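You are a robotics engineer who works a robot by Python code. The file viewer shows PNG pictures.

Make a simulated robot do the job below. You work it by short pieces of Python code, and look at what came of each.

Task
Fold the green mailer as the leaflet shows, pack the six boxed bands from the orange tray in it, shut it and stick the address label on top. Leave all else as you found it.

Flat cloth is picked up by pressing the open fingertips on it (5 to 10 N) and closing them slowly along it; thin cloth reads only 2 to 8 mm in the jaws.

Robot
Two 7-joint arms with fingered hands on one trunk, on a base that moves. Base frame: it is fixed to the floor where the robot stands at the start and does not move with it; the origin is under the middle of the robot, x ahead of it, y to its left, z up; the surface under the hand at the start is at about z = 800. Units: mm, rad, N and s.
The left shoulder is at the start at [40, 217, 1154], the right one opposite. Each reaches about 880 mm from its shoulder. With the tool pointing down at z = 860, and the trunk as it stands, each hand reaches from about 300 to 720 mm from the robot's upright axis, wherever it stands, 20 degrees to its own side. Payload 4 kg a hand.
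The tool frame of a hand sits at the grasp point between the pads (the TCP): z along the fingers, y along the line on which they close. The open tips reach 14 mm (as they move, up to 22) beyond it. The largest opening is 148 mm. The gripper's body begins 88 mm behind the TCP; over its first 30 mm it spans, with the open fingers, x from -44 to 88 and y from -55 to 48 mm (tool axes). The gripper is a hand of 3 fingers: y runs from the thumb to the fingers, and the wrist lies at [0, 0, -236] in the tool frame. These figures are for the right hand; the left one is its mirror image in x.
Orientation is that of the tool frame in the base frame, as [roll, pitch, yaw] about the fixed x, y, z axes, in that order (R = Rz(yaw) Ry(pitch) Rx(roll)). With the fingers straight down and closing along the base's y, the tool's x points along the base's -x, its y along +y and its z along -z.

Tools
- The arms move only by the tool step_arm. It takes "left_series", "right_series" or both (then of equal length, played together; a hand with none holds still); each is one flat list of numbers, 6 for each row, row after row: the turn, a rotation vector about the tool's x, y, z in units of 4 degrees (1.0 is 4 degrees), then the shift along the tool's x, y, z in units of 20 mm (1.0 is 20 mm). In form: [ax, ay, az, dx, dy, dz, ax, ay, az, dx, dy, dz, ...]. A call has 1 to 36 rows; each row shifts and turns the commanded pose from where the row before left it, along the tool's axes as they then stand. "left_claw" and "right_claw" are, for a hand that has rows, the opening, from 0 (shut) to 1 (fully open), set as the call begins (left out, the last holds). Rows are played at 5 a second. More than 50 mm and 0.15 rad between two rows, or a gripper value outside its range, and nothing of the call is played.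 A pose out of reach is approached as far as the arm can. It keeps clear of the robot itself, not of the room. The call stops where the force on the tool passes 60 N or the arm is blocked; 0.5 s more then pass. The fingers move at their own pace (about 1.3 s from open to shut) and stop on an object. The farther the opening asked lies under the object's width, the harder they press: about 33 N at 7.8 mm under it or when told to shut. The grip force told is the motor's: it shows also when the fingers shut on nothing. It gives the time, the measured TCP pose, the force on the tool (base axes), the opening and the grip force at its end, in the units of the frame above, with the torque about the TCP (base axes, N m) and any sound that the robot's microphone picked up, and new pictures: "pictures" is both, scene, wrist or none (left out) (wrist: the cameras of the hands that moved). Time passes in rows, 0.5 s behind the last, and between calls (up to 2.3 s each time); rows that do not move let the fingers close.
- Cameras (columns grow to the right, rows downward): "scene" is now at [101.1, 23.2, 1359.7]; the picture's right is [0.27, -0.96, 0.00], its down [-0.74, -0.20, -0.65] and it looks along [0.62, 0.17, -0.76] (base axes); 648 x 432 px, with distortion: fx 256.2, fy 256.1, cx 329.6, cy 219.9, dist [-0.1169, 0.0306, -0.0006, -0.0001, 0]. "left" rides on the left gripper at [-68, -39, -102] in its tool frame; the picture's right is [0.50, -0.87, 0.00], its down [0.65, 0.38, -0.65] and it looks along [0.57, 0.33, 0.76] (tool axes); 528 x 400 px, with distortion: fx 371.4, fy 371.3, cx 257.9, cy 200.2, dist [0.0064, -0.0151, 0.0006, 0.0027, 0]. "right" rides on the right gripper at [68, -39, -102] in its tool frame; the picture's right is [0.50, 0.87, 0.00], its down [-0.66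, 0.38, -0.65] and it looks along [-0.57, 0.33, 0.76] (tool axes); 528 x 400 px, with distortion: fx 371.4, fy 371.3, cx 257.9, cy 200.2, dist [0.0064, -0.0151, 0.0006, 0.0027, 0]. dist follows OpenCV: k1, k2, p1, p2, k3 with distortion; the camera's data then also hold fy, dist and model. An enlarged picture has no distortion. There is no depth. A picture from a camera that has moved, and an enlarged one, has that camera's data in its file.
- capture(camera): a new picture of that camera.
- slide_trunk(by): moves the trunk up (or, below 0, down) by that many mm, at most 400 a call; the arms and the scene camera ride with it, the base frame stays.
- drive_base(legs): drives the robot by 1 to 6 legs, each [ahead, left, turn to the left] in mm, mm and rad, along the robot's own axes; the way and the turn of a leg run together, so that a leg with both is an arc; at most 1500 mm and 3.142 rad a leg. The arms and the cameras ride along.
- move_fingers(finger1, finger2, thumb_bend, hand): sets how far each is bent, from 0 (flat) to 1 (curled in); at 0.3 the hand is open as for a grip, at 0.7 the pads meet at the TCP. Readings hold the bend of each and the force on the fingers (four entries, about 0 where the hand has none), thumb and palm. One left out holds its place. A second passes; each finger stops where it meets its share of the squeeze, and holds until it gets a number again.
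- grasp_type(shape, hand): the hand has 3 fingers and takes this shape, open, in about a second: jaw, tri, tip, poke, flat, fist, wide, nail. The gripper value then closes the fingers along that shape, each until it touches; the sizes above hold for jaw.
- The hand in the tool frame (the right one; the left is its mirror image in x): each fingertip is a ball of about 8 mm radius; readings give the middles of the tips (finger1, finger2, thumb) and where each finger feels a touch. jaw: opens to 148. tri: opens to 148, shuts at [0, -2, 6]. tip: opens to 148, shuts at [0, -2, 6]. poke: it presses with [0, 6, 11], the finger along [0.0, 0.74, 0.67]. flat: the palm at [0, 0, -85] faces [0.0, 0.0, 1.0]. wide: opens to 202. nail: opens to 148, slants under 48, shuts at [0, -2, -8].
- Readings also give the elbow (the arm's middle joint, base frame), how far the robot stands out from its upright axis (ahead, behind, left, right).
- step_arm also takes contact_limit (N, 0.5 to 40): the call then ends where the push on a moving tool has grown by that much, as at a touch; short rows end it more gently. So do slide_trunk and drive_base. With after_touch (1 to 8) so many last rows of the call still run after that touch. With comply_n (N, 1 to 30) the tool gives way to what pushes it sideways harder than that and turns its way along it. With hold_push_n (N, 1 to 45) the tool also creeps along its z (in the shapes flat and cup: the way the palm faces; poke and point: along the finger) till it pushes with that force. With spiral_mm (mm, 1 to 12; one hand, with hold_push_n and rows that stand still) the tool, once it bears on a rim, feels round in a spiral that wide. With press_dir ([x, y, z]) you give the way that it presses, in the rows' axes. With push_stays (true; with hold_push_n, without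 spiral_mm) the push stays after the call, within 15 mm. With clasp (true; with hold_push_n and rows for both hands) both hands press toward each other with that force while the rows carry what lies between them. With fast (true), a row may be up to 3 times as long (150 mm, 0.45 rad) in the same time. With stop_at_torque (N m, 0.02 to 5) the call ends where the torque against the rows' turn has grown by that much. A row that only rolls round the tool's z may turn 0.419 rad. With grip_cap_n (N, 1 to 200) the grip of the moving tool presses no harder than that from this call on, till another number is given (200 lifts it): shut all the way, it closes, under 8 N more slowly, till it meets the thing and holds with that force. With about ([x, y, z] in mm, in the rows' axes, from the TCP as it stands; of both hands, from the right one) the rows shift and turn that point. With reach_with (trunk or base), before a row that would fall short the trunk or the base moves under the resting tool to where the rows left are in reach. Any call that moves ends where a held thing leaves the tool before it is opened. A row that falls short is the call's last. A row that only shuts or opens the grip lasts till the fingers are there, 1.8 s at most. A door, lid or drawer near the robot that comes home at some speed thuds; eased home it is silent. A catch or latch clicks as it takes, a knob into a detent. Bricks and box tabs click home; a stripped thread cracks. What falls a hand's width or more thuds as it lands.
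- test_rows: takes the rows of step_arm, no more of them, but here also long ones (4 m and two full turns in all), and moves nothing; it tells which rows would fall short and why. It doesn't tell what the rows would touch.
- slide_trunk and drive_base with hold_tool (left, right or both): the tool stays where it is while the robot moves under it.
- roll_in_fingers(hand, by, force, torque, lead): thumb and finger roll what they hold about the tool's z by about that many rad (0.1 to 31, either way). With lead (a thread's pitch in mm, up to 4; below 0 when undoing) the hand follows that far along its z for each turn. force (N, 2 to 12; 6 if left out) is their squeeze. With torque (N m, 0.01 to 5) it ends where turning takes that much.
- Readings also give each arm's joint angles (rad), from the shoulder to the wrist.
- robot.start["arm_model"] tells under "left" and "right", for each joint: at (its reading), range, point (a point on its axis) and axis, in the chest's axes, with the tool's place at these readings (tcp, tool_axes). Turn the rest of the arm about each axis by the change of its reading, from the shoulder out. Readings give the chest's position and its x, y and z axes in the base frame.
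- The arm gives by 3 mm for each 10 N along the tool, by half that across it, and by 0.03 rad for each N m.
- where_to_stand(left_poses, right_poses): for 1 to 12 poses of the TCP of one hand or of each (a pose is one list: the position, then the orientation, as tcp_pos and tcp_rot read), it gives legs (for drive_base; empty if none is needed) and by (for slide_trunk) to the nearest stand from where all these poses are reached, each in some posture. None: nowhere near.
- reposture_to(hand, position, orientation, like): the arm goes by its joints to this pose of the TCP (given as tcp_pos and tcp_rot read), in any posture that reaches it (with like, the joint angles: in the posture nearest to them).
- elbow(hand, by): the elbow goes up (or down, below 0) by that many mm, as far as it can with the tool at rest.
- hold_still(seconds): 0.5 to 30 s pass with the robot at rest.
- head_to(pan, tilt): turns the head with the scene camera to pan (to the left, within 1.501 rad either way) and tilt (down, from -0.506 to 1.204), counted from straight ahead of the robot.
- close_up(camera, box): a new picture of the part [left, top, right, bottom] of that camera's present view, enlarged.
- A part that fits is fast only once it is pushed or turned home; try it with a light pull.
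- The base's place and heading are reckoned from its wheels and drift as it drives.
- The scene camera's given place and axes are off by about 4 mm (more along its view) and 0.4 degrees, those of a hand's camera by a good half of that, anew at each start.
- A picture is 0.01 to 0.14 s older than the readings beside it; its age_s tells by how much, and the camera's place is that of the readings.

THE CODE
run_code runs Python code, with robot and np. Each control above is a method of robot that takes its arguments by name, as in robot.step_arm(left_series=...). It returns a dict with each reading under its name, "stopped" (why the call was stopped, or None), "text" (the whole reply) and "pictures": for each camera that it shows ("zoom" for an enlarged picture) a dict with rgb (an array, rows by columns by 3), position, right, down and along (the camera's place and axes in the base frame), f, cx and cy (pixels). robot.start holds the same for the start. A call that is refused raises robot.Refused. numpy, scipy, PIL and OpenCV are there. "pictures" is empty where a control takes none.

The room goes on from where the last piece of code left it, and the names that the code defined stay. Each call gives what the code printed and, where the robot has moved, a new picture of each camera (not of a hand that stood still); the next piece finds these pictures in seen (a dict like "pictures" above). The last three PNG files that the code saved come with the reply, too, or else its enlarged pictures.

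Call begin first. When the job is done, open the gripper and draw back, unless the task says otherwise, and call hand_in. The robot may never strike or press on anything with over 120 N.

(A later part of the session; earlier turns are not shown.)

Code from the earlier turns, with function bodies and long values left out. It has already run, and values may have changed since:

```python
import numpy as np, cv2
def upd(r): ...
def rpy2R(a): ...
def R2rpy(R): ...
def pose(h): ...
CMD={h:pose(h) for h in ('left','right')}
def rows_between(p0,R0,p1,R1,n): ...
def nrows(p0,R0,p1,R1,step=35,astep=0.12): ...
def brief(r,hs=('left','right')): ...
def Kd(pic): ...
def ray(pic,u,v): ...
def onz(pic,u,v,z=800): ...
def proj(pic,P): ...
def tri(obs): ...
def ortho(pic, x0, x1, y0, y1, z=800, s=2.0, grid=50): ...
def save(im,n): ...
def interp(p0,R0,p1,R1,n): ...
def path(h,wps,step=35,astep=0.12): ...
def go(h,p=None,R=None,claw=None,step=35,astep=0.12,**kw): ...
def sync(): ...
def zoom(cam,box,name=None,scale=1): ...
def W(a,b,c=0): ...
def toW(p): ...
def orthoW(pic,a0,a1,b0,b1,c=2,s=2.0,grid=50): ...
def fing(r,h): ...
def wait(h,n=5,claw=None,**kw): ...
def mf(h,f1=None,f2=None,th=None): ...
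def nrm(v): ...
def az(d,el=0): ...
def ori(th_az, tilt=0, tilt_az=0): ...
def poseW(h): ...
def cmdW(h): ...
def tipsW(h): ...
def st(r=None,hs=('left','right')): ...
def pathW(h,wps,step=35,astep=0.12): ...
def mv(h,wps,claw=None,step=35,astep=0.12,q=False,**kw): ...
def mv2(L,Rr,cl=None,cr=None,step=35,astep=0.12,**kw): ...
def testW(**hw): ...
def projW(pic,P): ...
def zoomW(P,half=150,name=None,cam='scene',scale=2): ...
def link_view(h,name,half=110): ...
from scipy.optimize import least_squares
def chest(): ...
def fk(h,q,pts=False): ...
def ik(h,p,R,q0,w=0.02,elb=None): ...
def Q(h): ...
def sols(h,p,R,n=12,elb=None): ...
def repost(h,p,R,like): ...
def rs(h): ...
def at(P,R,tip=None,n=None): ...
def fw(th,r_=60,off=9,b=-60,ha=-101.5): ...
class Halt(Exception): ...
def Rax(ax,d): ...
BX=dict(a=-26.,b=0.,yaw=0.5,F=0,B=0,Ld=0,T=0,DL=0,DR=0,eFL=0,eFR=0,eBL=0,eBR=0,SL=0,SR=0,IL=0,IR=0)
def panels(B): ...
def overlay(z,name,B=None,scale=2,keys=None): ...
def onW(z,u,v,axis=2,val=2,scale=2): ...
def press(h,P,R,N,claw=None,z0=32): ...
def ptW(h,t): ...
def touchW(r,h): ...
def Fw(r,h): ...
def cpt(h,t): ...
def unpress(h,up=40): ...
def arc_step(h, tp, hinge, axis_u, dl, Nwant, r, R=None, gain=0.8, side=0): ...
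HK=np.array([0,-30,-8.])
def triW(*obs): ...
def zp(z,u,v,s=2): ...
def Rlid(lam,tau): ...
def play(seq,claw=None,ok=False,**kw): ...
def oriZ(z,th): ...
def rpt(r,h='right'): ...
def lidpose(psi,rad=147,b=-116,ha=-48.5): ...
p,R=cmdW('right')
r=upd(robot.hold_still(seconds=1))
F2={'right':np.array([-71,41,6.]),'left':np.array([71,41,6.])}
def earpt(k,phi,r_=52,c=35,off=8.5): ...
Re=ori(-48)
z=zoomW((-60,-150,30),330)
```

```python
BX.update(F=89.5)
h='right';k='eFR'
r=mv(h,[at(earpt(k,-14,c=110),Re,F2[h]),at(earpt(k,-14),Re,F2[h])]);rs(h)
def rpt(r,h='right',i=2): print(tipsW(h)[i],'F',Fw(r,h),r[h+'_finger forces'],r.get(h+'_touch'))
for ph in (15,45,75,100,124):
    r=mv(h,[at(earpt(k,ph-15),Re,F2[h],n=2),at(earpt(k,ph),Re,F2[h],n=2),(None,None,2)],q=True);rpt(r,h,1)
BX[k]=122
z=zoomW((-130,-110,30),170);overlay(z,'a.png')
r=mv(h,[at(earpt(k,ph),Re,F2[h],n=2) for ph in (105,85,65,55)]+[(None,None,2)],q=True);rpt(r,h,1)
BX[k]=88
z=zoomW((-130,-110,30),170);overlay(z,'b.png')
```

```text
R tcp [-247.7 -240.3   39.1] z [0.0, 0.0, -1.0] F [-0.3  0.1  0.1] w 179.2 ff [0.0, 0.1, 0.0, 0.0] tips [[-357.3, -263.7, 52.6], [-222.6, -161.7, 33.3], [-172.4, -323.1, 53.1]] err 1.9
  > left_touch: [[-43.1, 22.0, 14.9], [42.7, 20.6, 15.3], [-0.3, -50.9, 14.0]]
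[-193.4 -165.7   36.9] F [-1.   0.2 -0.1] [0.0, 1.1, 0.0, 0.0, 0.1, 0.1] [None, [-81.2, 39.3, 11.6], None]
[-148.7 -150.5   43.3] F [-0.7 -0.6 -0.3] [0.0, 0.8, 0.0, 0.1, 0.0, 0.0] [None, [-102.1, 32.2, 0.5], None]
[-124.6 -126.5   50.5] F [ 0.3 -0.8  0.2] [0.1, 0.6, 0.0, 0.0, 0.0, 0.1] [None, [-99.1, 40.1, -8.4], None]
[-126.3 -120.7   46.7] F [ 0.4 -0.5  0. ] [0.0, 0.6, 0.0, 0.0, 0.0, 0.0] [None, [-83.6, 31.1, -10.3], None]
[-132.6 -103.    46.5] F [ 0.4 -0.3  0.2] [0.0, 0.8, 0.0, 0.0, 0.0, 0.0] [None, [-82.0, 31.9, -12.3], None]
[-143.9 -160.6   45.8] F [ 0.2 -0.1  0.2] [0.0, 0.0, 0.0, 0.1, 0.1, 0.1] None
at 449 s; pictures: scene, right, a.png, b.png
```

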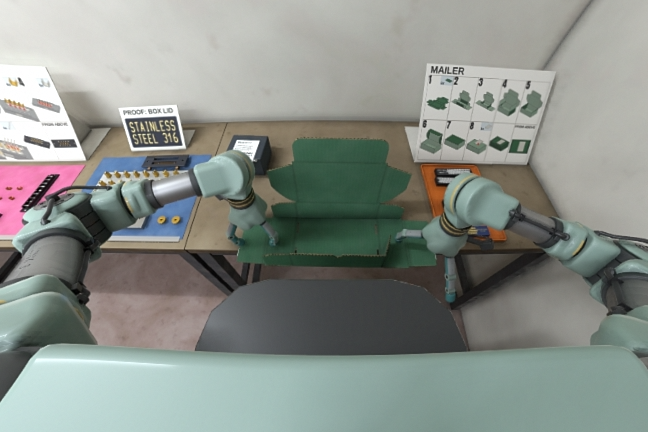

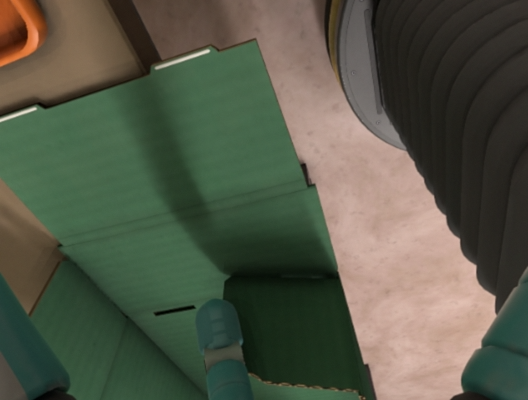

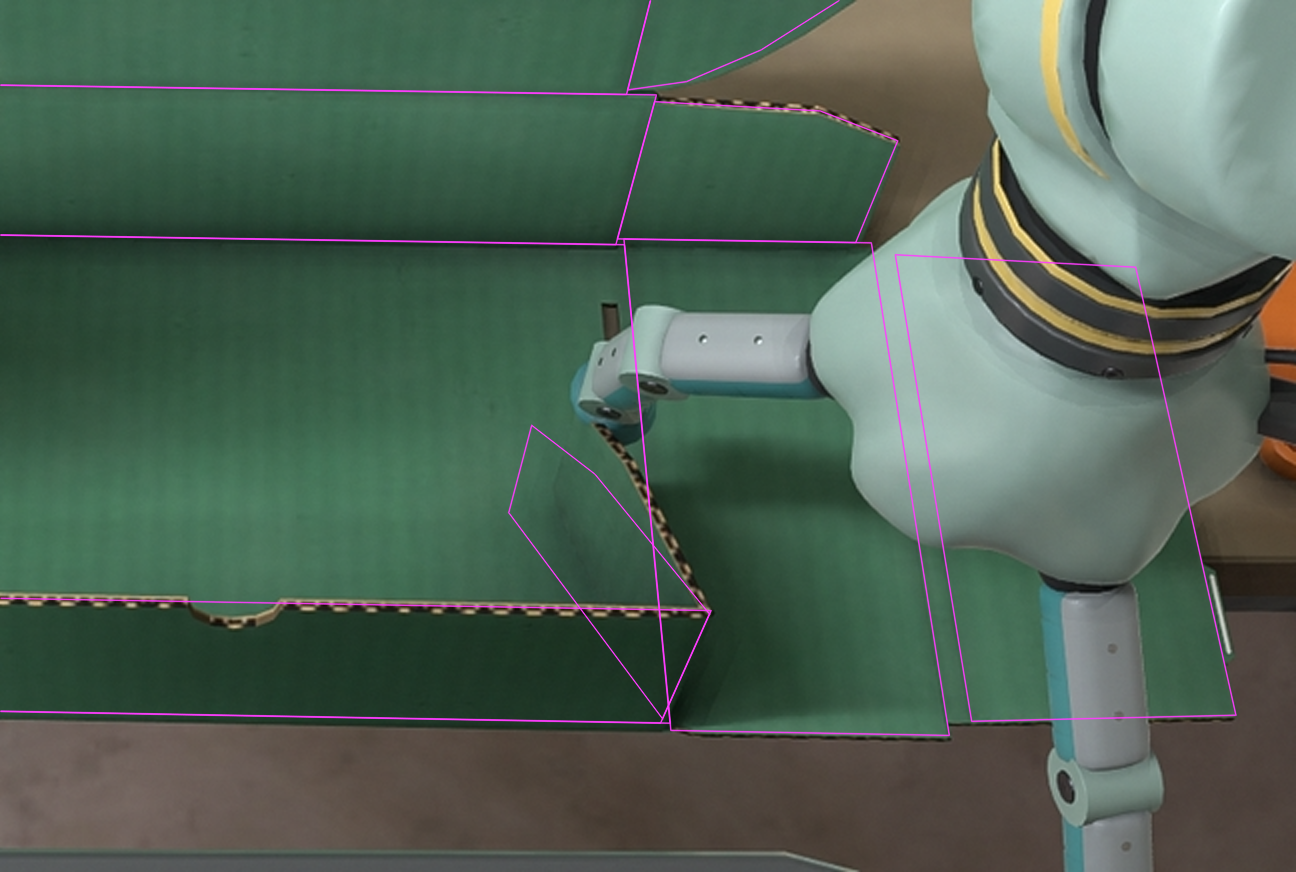

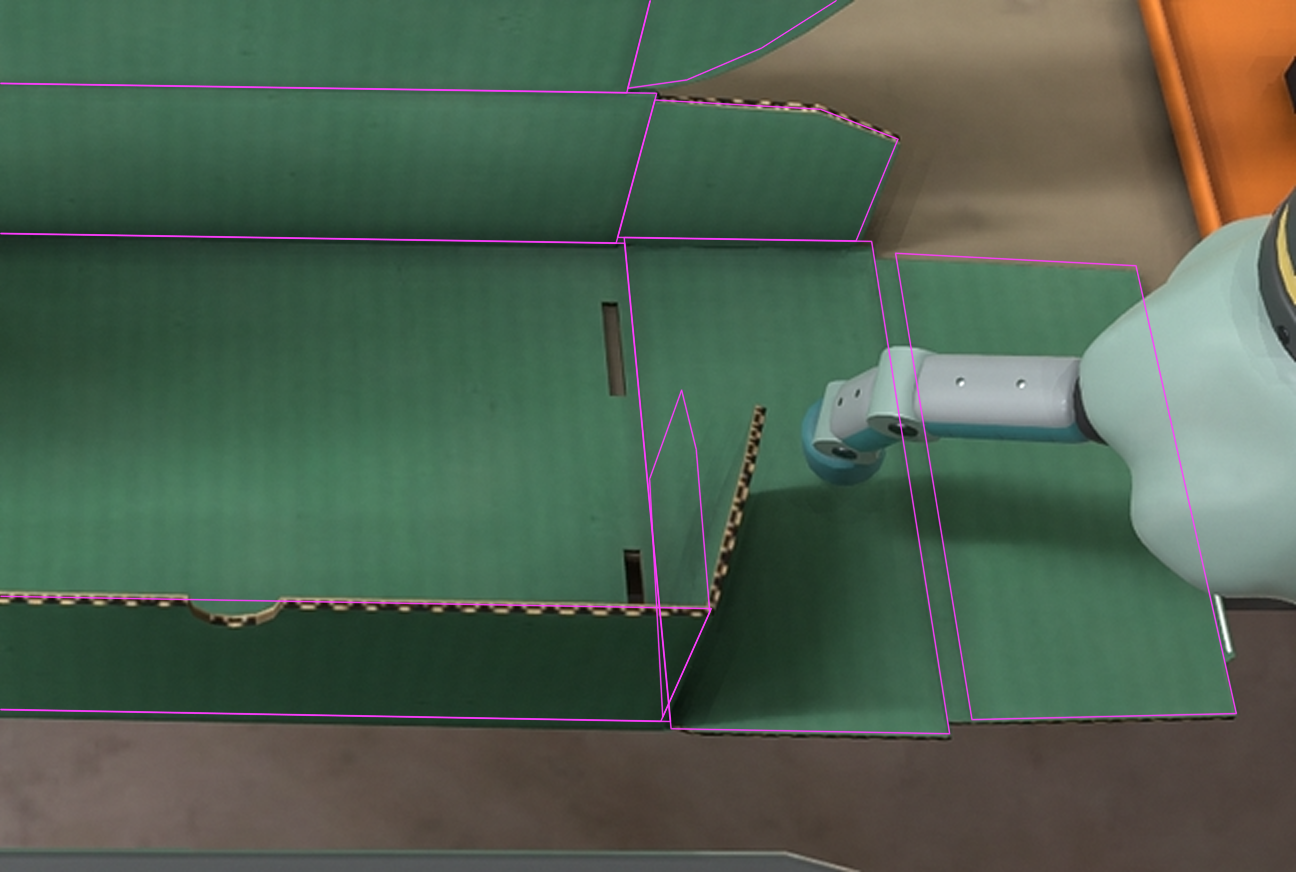

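```python
def pusher(h):
    r=upd(robot.grasp_type(shape='jaw',hand=h));r=upd(robot.hold_still(seconds=1.0))
    r=mf(h,0.0,None,0.0);r=upd(robot.hold_still(seconds=0.7));fing(r,h)
r=mv(h,[at(earpt(k,45,c=60),Re,F2[h])],q=True)
pusher(h);rs(h)
r=mv(h,[at(earpt(k,50,r_=48),Re,F2[h])],q=True)
for ph in (80,100,122):
    r=mv(h,[at(earpt(k,ph-12,48),Re,F2[h],n=2),at(earpt(k,ph,48),Re,F2[h],n=2),(None,None,2)],q=True);rpt(r,h,1);print(earpt(k,ph,48),r[h+'_fingertips'][1])
BX[k]=122
z=zoomW((-130,-110,30),170);overlay(z,'a.png')
r=mv(h,[at(earpt(k,ph,48),Re,F2[h],n=2) for ph in (105,85,65,55)]+[(None,None,2)],q=True);rpt(r,h,1)
BX[k]=88
z=zoomW((-130,-110,30),170);overlay(z,'b.png')
```

```text
fingers [0.05, 0.3, 0.0] [[94.7, 55.2, -11.6], [-71.0, 41.7, 5.5], [-0.2, -110.5, -14.4]] 175.8
[-154.4 -130.6   34.9] F [-0.2 -0.   0.1] [0.1, 0.3, 0.0, 0.0, 0.0, 0.1] [None, [-74.4, 47.8, 3.9], None]
[-154.8 -131.2   35.4] [-70.3, 40.3, 5.4]
[-151.2 -115.8   34.6] F [-0.4 -0.6  0.1] [0.1, 0.6, 0.0, 0.1, 0.1, 0.0] [None, [-74.2, 48.3, 4.5], None]
[-151.5 -114.6   35.4] [-70.2, 40.2, 5.8]
[-153.3  -97.3   35.7] F [ 0.1 -1.   0.1] [0.1, 0.9, 0.1, 0.0, 0.0, 0.0] [None, [-74.6, 47.7, 3.9], None]
[-154.7  -96.3   35.4] [-70.2, 40.2, 5.8]
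[-165.2 -148.1   34.1] F [ 0.2  0.  -0.2] [0.0, 0.0, 0.0, 0.0, 0.0, 0.0] None
at 462 s; pictures: scene, right, left, a.png, b.png
```

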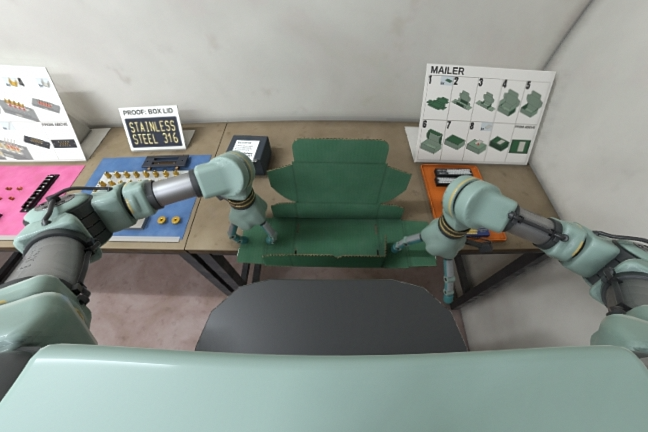

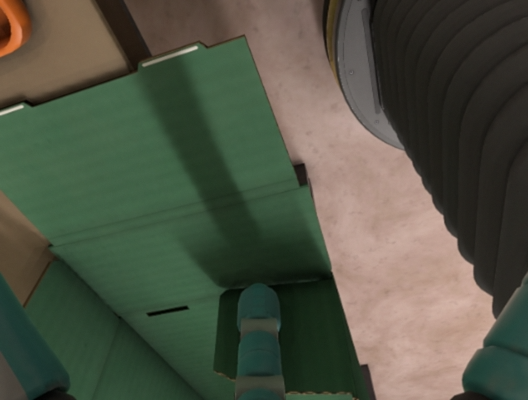

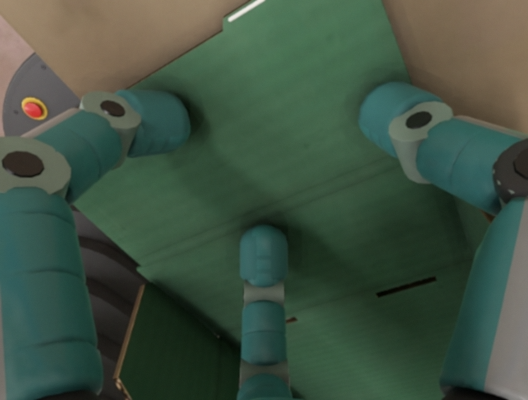

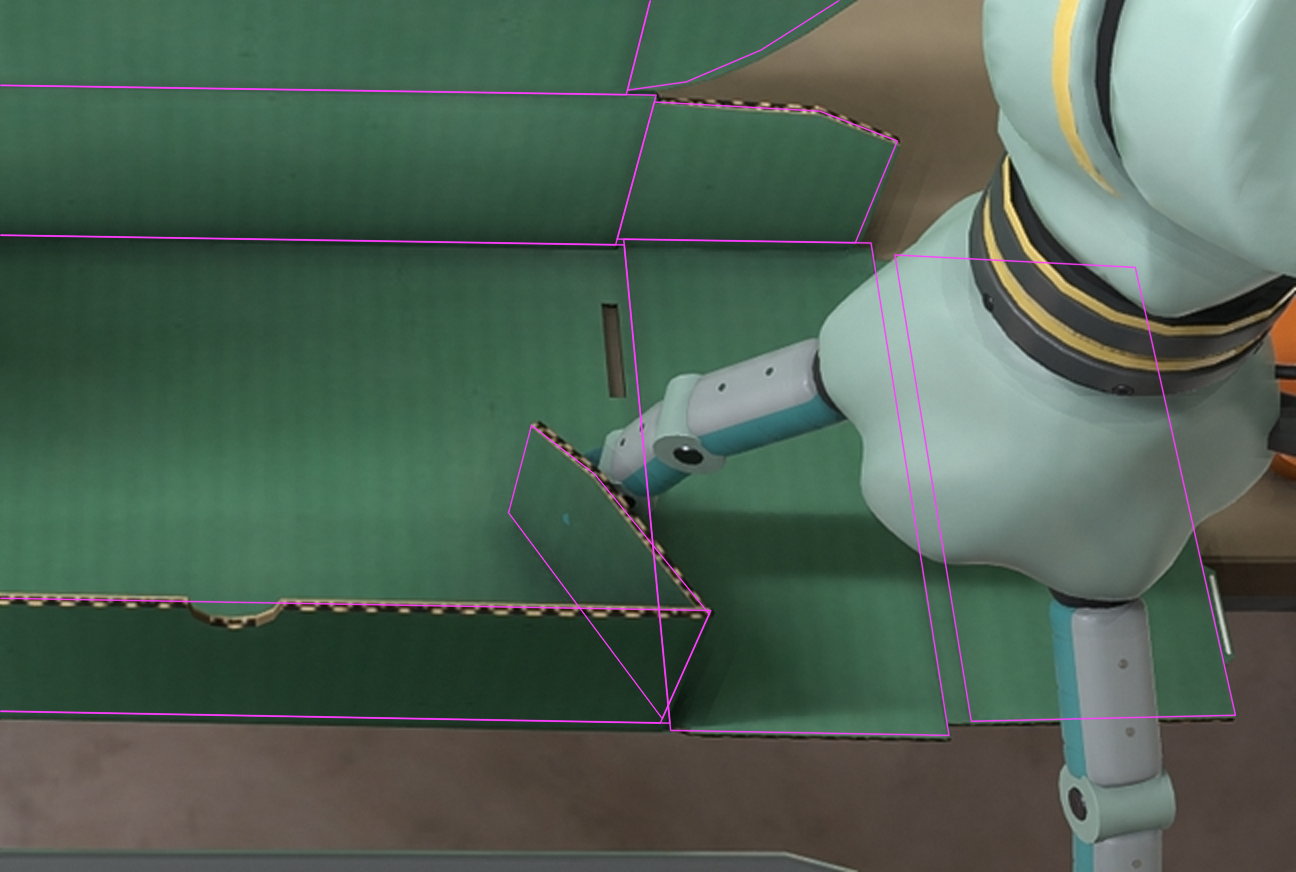

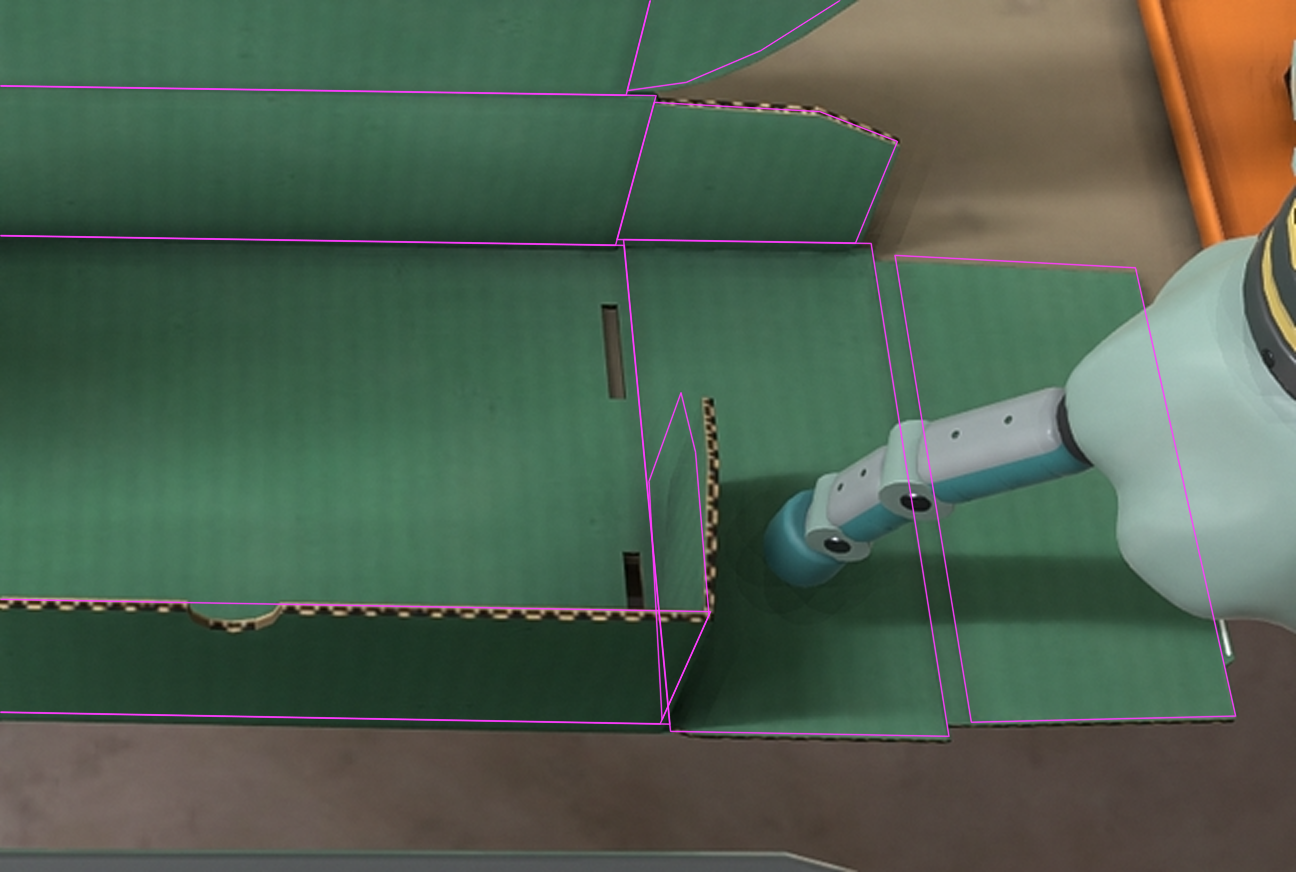

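```python
r=mv(h,[at(earpt(k,ph,48),Re,F2[h],n=2) for ph in (80,100,115,128)]+[(None,None,3)],q=True);rpt(r,h,1)
r=mv(h,[at(earpt(k,ph,48),Re,F2[h],n=2) for ph in (105,85,65)],q=True)
k='eBR'
r=mv(h,[at((-110,-203,40),Re,F2[h]),at((-28,-203,40),Re,F2[h]),at(earpt(k,-14,48),Re,F2[h])]);rs(h)
for ph in (15,45,75,100,128):
    r=mv(h,[at(earpt(k,ph-15,48),Re,F2[h],n=2),at(earpt(k,ph,48),Re,F2[h],n=2),(None,None,2)],q=True);rpt(r,h,1)
BX[k]=128
z=zoomW((-110,-110,30),170);overlay(z,'a.png')
r=mv(h,[at(earpt(k,ph,48),Re,F2[h],n=2) for ph in (105,85,65,55)]+[at((-100,-185,60),Re,F2[h]),(None,None,2)],q=True);rpt(r,h,1)
BX[k]=88
z=zoomW((-110,-110,30),170);overlay(z,'b.png')
```

```text
[-156.4  -92.4   34.9] F [-0.  -1.  -0.1] [0.0, 0.9, 0.1, 0.1, 0.1, 0.0] [None, [-74.3, 47.8, 4.8], None]
R tcp [ -55.2 -239.5   39.3] z [0.0, -0.0, -1.0] F [-1.1 -1.  -0.1] w 176.9 ff [0.0, 0.0, 0.1, 0.0] tips [[-162.5, -261.8, 50.9], [-28.4, -162.3, 33.3], [19.3, -323.2, 53.5]] err 2.8
  > left_touch: [[-32.5, 19.2, 12.9], [32.3, 18.5, 13.0], [0.5, -47.7, 12.9]]
[ -56.5 -165.3   36. ] F [ 0.8  0.2 -0.7] [0.1, 0.7, 0.0, 0.0, 0.0, 0.0] [None, [-63.1, 45.0, -17.8], None]
[ -79.5 -158.    36. ] F [ 1.6 -0.5 -0.5] [0.1, 1.7, 0.0, 0.0, 0.1, 0.0] [None, [-72.2, 46.3, 7.2], None]
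[ -95.5 -137.4   36.6] F [ 1.4 -1.2 -0.2] [0.0, 1.7, 0.1, 0.0, 0.1, 0.1] [None, [-75.2, 46.6, 3.8], None]
[-101.  -117.5   37.8] F [ 0.4 -1.   0. ] [0.1, 1.0, 0.1, 0.0, 0.0, 0.0] [None, [-74.0, 47.6, 3.5], None]
[-95.6 -94.5  37. ] F [-0.4 -1.   0.4] [0.1, 1.1, 0.0, 0.0, 0.0, 0.0] [None, [-78.2, 39.8, 4.5], None]
[-101.6 -184.1   62.2] F [-0.6  0.1  0.3] [0.0, 0.0, 0.0, 0.0, 0.0, 0.1] None
at 478 s; pictures: scene, right, a.png, b.png
```

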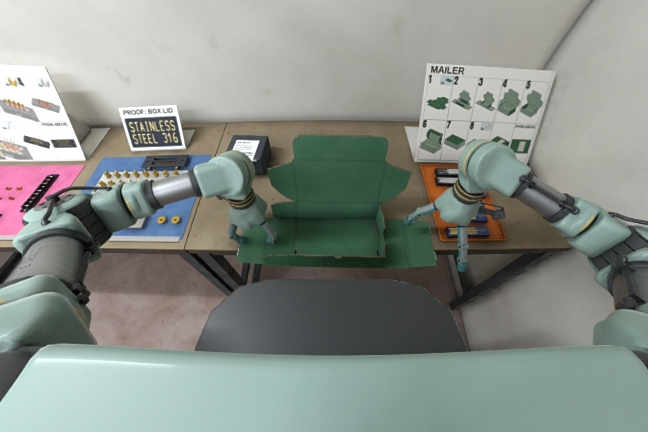

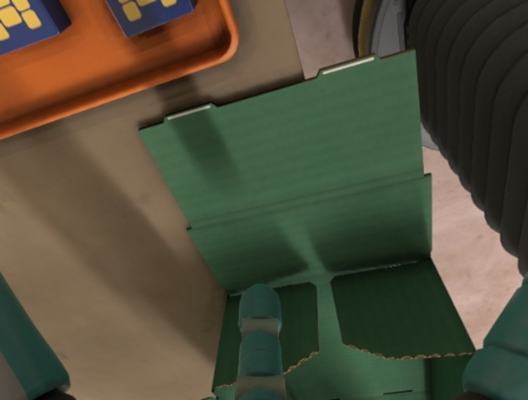

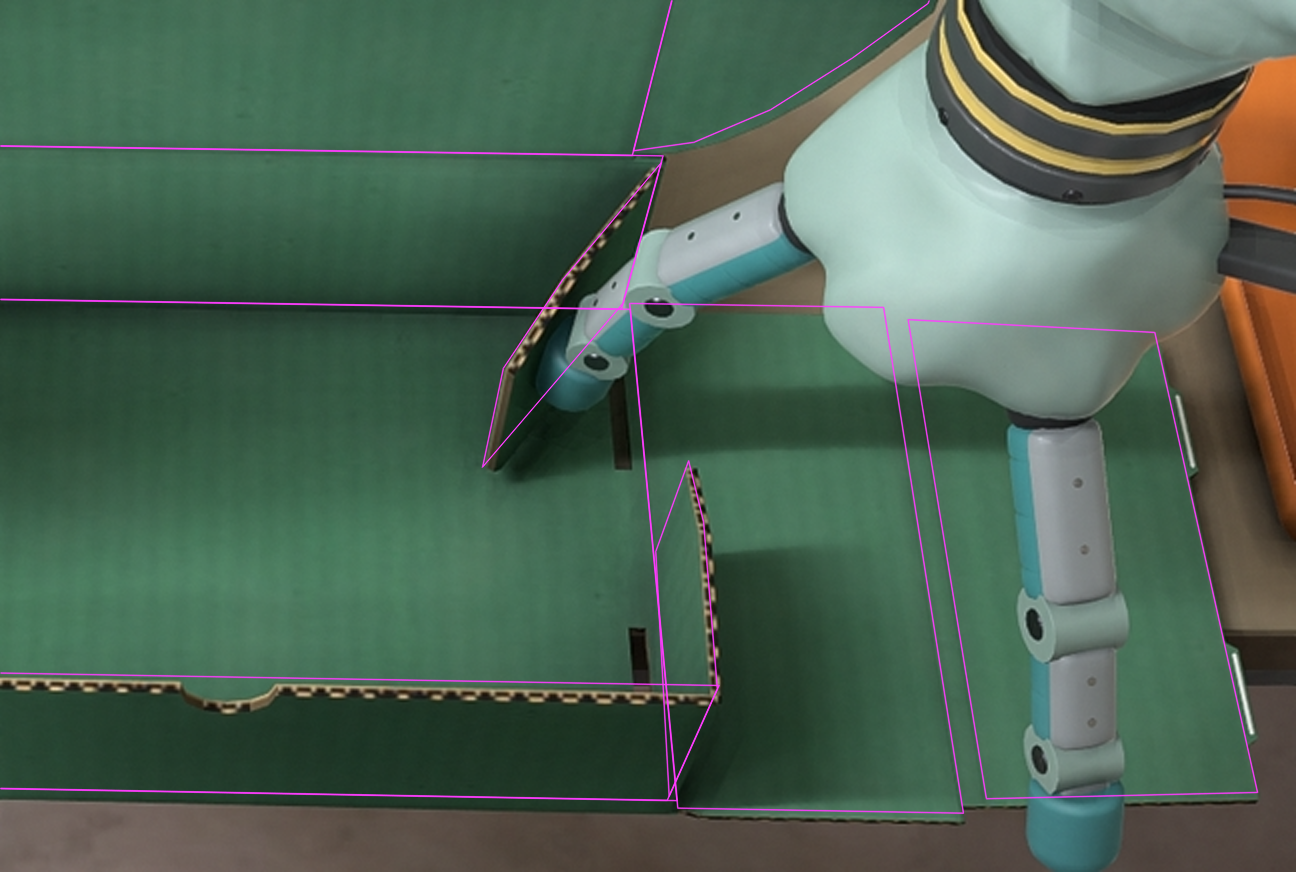

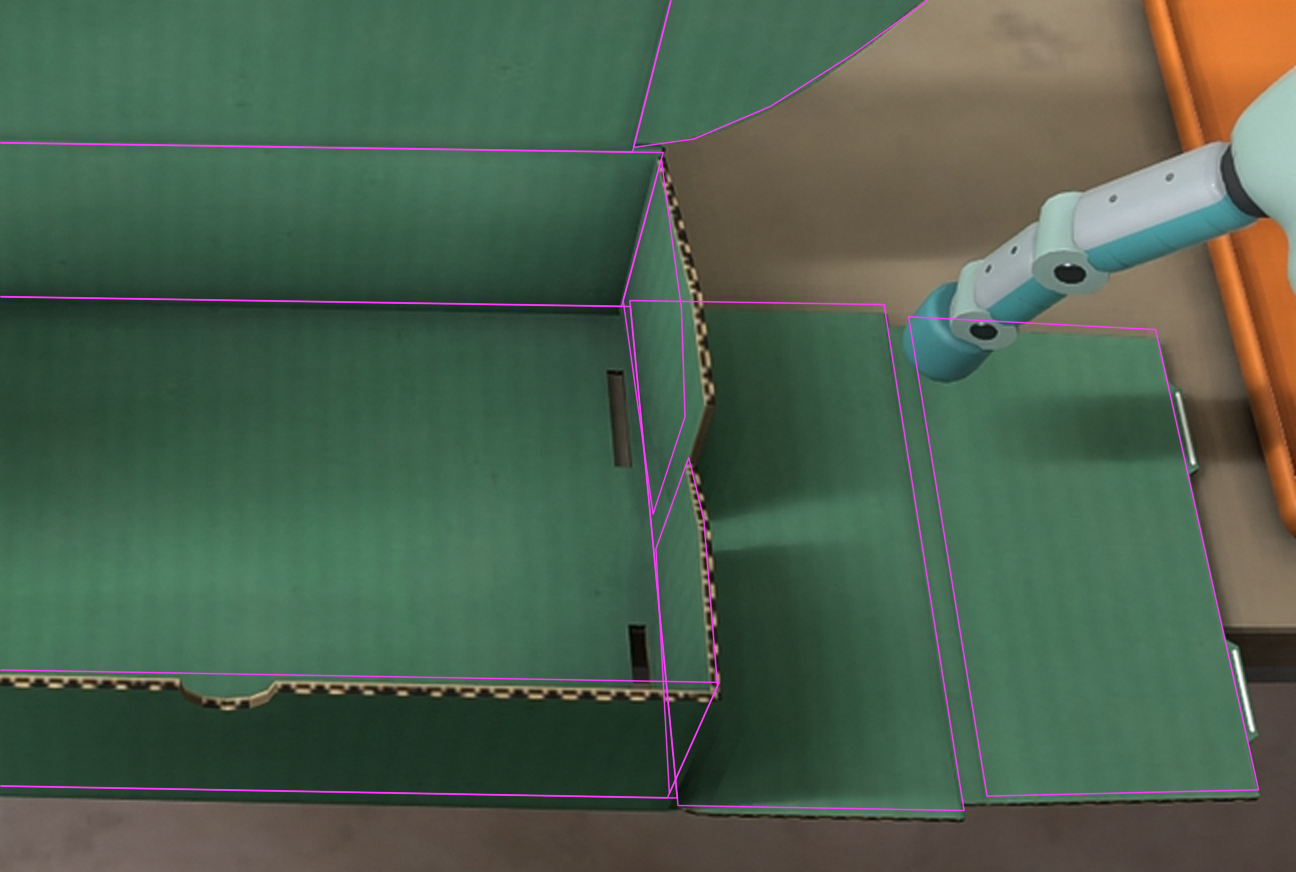

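```python
BX.update(a=-125.5,yaw=-1.3,B=86.5,F=89)
r=mv(h,[at(earpt(k,ph,48),Re,F2[h],n=3) for ph in (70,95,115,134)]+[(None,None,3)],q=True);rpt(r,h,1)
r=mv(h,[at(earpt(k,ph,48),Re,F2[h],n=2) for ph in (110,85,65)]+[at((-100,-175,80),Re,F2[h])],q=True)
r=upd(robot.grasp_type(shape='jaw',hand='right'))
r=mv('right',[((-112,-222,95),ori(0))],claw=0.53,q=True);r=wait('right',3)
press('right',(-112,-219,20),Rax([0,1,0],1.0)@ori(0),22)
unpress('left',110)
r=mv('left',[((-150,255,140),ori(48))],q=True)
pusher('left');rs('left')
z=zoomW((-90,0,40),330);overlay(z,'b.png')
```

```text
[-92.6 -90.1  39.7] F [ 0.  -0.8  0.2] [0.0, 1.2, 0.0, 0.1, 0.0, 0.0] [None, [-78.1, 40.0, 3.9], None]
R tcp [-110.9 -218.5   17.3] z [-0.01, 0.0, -1.0] F [-2.6 -0.9 18.3] w 78.0 ff [8.1, 6.5, 8.2, 0.0] tips [[-135.6, -259.0, 12.0], [-135.3, -177.5, 11.7], [-65.5, -219.5, 11.0]] err 0.0
  > left_touch: [[-32.1, 19.5, 13.9], [32.5, 18.5, 13.5], [-0.5, -48.4, 12.9]]
  > right_touch: [[42.8, 22.7, 15.8], [-43.5, 23.5, 15.2], [1.7, -50.4, 14.2]]
fingers [0.0, 0.3, 0.0] [[-98.2, 57.5, -14.0], [71.0, 41.1, 5.7], [0.2, -110.6, -15.1]] 180.0
at 502 s; pictures: scene, right, left, b.png
```

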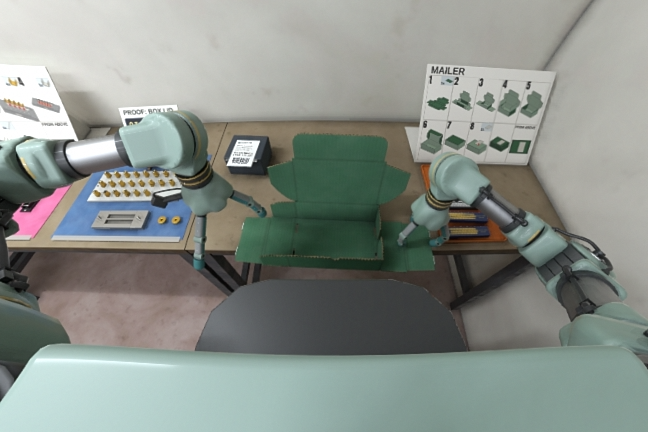

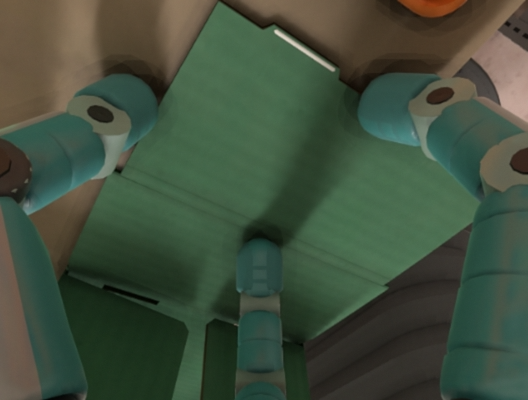

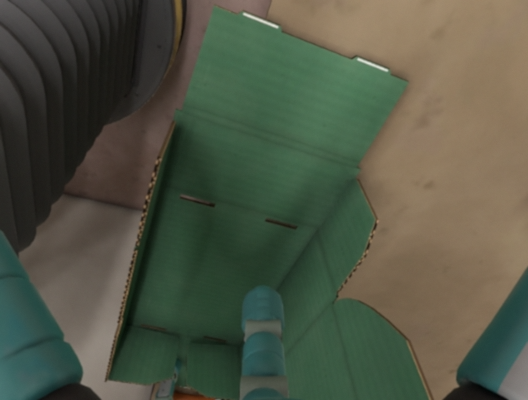

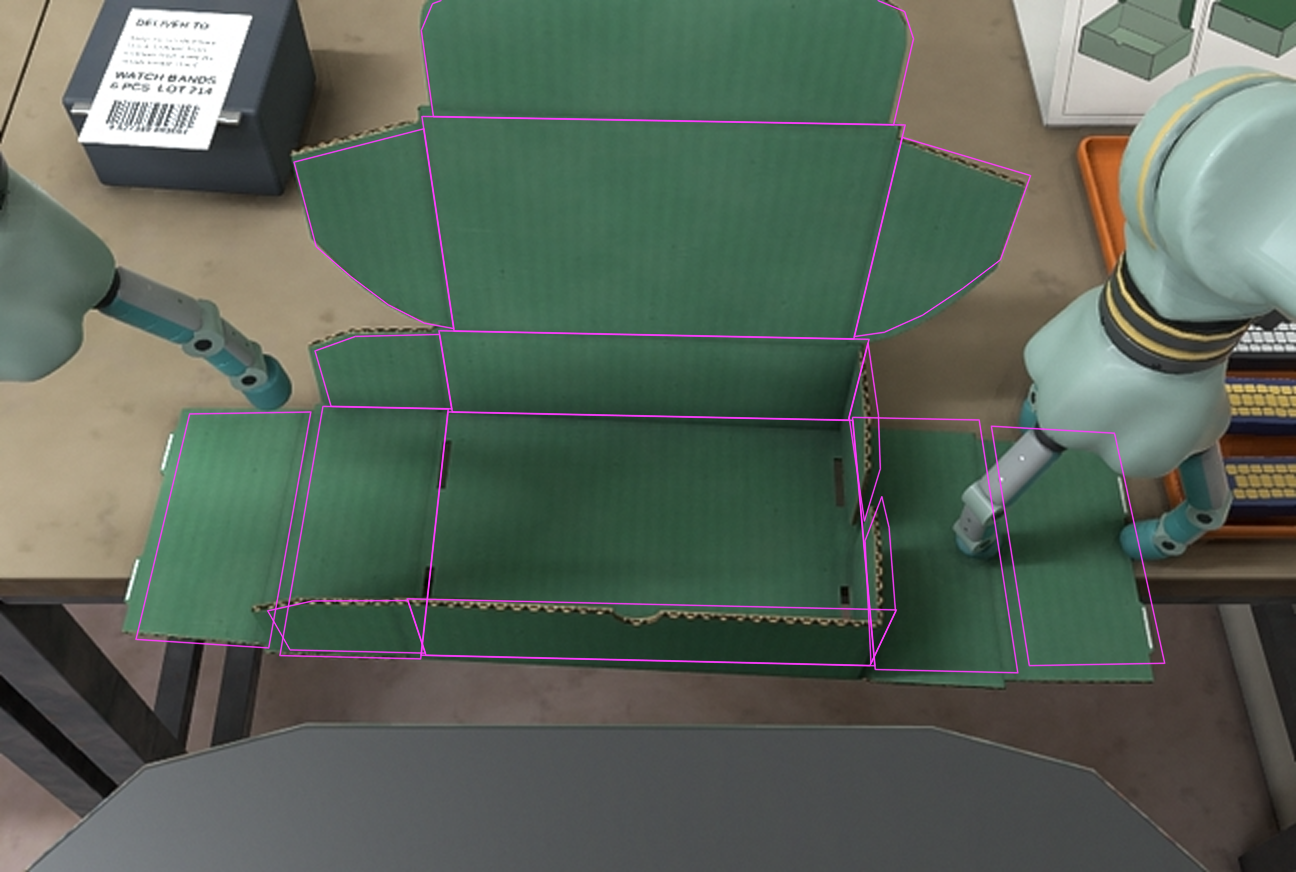

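```python
def mpt(B,key):
    P,FR=panels(B)
    if isinstance(key[1],int): return P[key[0]][key[1]]
    f=FR[key[0]];return f[0]+key[1][0]*f[1]+key[1][1]*f[2]
def fit(obs,keys,B=None):
    # obs: list of (picture, (panel, index or (x,y)), u, v, scale)
    B=dict(B or BX)
    def f(x):
        b=dict(B);b.update(zip(keys,x))
        return np.concatenate([(projW(z,mpt(b,k))[0]+.5)*s-.5-[u,v] for z,k,u,v,s in obs])
    so=least_squares(f,[B[k] for k in keys]);print({k:round(float(x),1) for k,x in zip(keys,so.x)},'res',np.round(so.fun,0).tolist())
    return {k:float(x) for k,x in zip(keys,so.x)}
BX.update(fit([(z,('base',(39,109)),445,463,2),(z,('base',(39,-109)),839,481,2),(z,('IL',1),122,632,2),(z,('IL',2),184,408,2),(z,('IR',1),1152,680,2),(z,('F',1),880,622,2),(z,('Ld',2),418,107,2),(z,('Ld',1),902,124,2)],['a','b','yaw','F','B']))
h='left';Re=ori(48);k='eFL'
testW(left=[at(earpt(k,-14,c=110),Re,F2[h])]+[at(earpt(k,x),Re,F2[h]) for x in (-14,30,60,90,130)])
r=mv(h,[at(earpt(k,-14,48,c=110),Re,F2[h]),at(earpt(k,-14,48),Re,F2[h])]);rs(h)
for ph in (15,45,75,100,130):
    r=mv(h,[at(earpt(k,ph-15,48),Re,F2[h],n=2),at(earpt(k,ph,48),Re,F2[h],n=2),(None,None,2)],q=True);rpt(r,h,1)
BX[k]=130
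z=zoomW((-110,110,30),170);overlay(z,'a.png')
r=mv(h,[at(earpt(k,ph,48),Re,F2[h],n=2) for ph in (105,85,65)]+[at((-110,208,40),Re,F2[h]),at((-22,208,40),Re,F2[h])])
BX[k]=88
z=zoomW((-110,110,30),170);overlay(z,'b.png')
```

```text
{'a': -128.2, 'b': 3.3, 'yaw': -2.8, 'F': 88.5, 'B': 84.9} res [1.0, 1.0, -1.0, 1.0, 2.0, -1.0, 1.0, -1.0, 2.0, 1.0, 1.0, -0.0, -1.0, -0.0, -4.0, 0.0]
every row is in reach
L tcp [-241.7  243.9   40.7] z [0.0, -0.0, -1.0] F [-0.2 -0.2 -0.2] w 180.0 ff [0.0, 0.1, 0.0, 0.0] tips [[-353.2, 266.8, 54.4], [-216.4, 165.8, 35.1], [-166.4, 327.7, 56.3]] err 1.5
  > right_touch: [[38.0, 26.5, 14.8], [-42.9, 22.8, 14.9], -]
[-193.2  169.1   36.6] F [-1.   0.3 -0.3] [0.0, 0.8, 0.0, 0.0, 0.0, 0.0] [None, [79.1, 41.4, 3.8], None]
[-169.   161.9   36. ] F [-0.9  1.4  0.6] [0.0, 1.8, 0.0, 0.0, 0.0, 0.1] [None, [76.3, 41.2, 5.2], None]
[-153.4  142.1   34.6] F [-1.   1.5  0.1] [0.0, 1.8, 0.0, 0.1, 0.1, 0.1] [None, [73.2, 46.7, 6.3], None]
[-149.7  121.3   35.9] F [0.  1.5 0. ] [0.0, 1.1, 0.0, 0.1, 0.0, 0.0] [None, [72.7, 47.1, 5.3], None]
[-156.3   96.9   35.5] F [0.3 1.6 0.3] [0.0, 1.3, 0.0, 0.0, 0.0, 0.0] [None, [69.1, 47.0, 6.4], None]
L tcp [-47.1 286.3  46.4] z [-0.01, -0.01, -1.0] F [ 0.6  0.4 -0.5] w 180.0 ff [0.0, 0.0, 0.0, 0.0] tips [[-158.4, 309.6, 60.9], [-21.6, 208.2, 40.6], [28.6, 370.0, 60.8]] err 0.5
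  > right_touch: [[39.0, 26.0, 14.0], [-42.3, 22.2, 15.2], -]
at 516 s; pictures: scene, right, left, a.png, b.png
```

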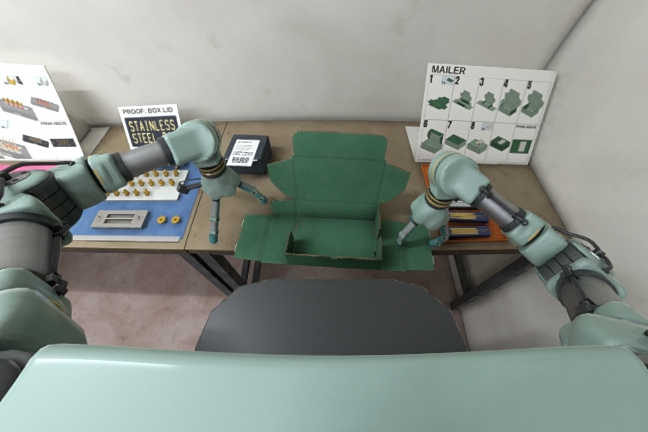

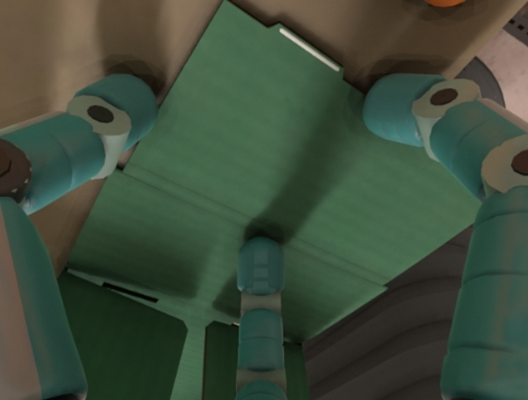

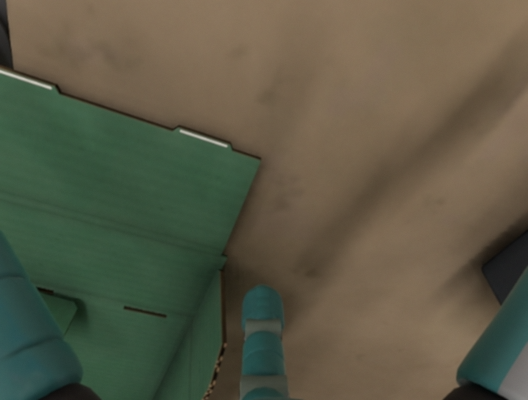

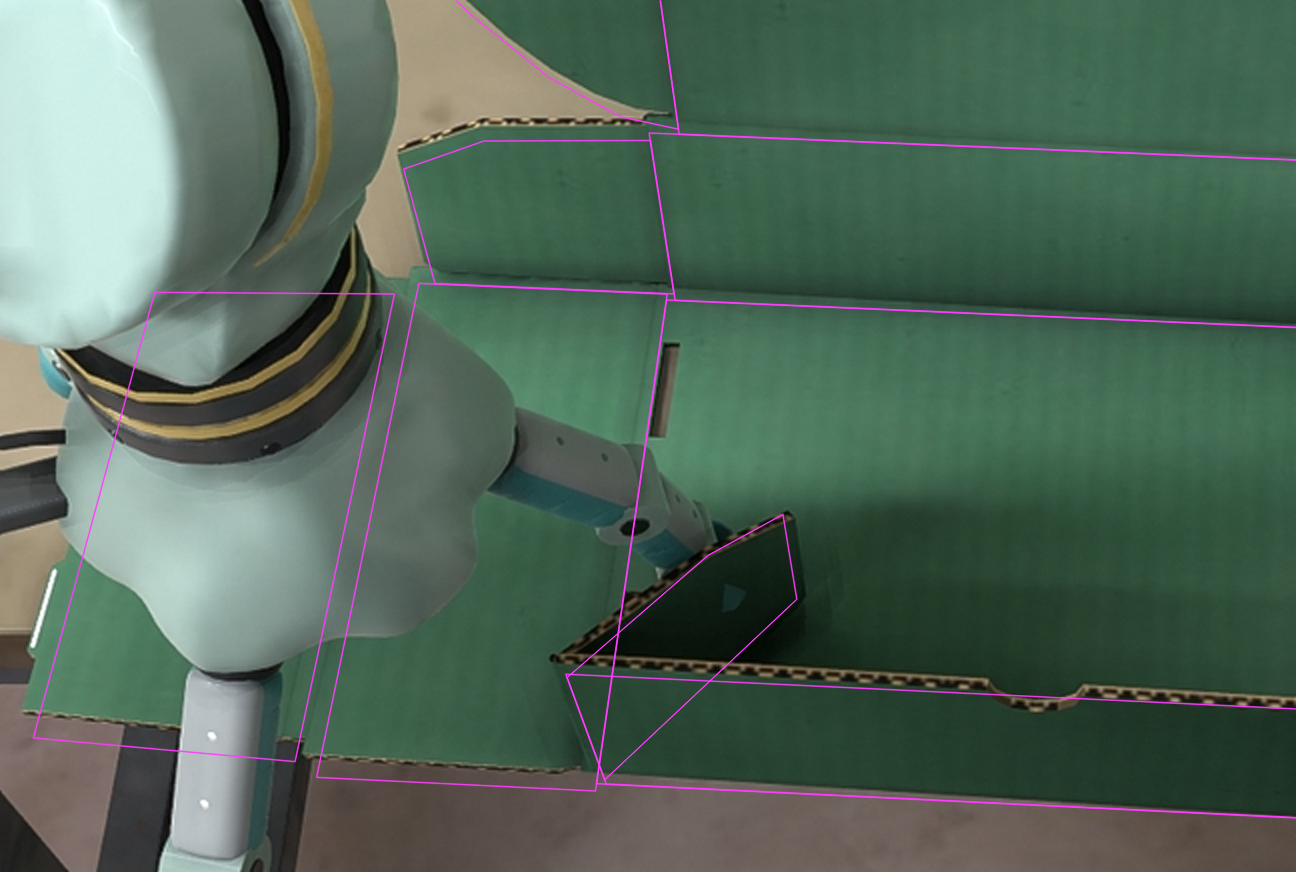

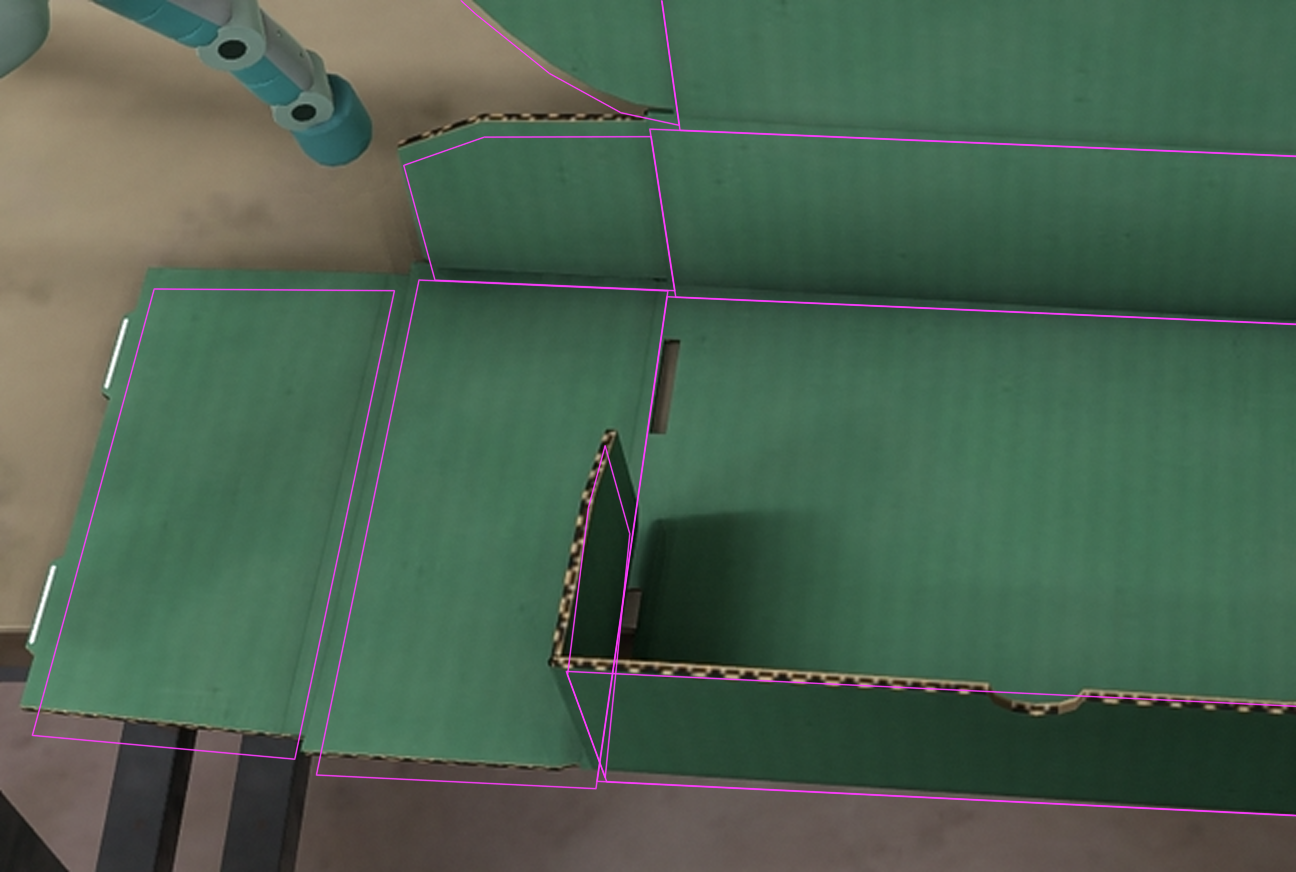

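```python
BX.update(fit([(z,('base',(39,109)),665,387,2),(z,('IL',1),21,707,2),(z,('IL',2),148,268,2),(z,('F',2),555,661,2),(z,('F',(71,0)),1036,688,2),(z,('eBL',2),399,146,2),(z,('eBL',3),482,117,2)],['a','b','yaw','F','B']))
k='eBL'
r=mv(h,[at(earpt(k,-16,48),Re,F2[h])]);rs(h)
for ph in (15,45,75,100,130):
    r=mv(h,[at(earpt(k,ph-15,48),Re,F2[h],n=2),at(earpt(k,ph,48),Re,F2[h],n=2),(None,None,2)],q=True);rpt(r,h,1)
BX[k]=130
z=zoomW((-110,110,30),170);overlay(z,'a.png')
r=mv(h,[at(earpt(k,ph,48),Re,F2[h],n=2) for ph in (105,85,65)]+[at((-110,200,70),Re,F2[h])])
BX[k]=88
z=zoomW((-100,10,40),300);overlay(z,'b.png')
```

```text
{'a': -123.9, 'b': 6.2, 'yaw': -3.4, 'F': 86.3, 'B': 84.3} res [2.0, -1.0, 3.0, 3.0, 3.0, 0.0, -4.0, -1.0, -0.0, -0.0, 0.0, -1.0, -3.0, 0.0]
L tcp [-41.8 234.2  36.2] z [-0.0, -0.0, -1.0] F [ 0.3 -0.1  0. ] w 180.0 ff [0.1, 0.1, 0.0, 0.1] tips [[-153.2, 257.3, 50.4], [-16.1, 156.2, 30.4], [33.6, 318.0, 51.1]] err 2.6
  > right_touch: [[37.4, 25.5, 12.7], [-41.7, 21.3, 14.8], -]
[-38.6 164.3  36.8] F [0.7 0.  0.1] [0.0, 0.7, 0.1, 0.0, 0.1, 0.0] [None, [61.9, 44.7, -21.1], None]
[-63.6 158.5  39.8] F [ 0.9  1.1 -0.3] [0.0, 1.4, 0.1, 0.1, 0.0, 0.0] [None, [69.1, 47.0, 6.7], None]
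[-79.9 140.6  39.2] F [ 0.7  1.5 -0.3] [0.0, 1.3, 0.0, 0.0, 0.0, 0.1] [None, [73.9, 46.7, 4.1], None]
[-85.8 121.8  41. ] F [ 0.   0.8 -0.1] [0.0, 1.0, 0.0, 0.0, 0.0, 0.0] [None, [74.1, 47.0, 3.4], None]
[-82.1  95.5  40.7] F [0.1 1.6 0.2] [0.0, 1.3, 0.0, 0.1, 0.0, 0.0] [None, [77.5, 40.4, 4.8], None]
L tcp [-134.   279.4   77.9] z [0.01, 0.0, -1.0] F [-0.  -0.5 -0.5] w 180.0 ff [0.0, 0.0, 0.0, 0.0] tips [[-245.5, 302.2, 91.2], [-108.3, 202.5, 71.4], [-58.8, 363.3, 93.9]] err 2.8
  > right_touch: [[38.1, 23.7, 13.6], [-42.3, 22.8, 14.7], -]
at 527 s; pictures: scene, left, a.png, b.png
```

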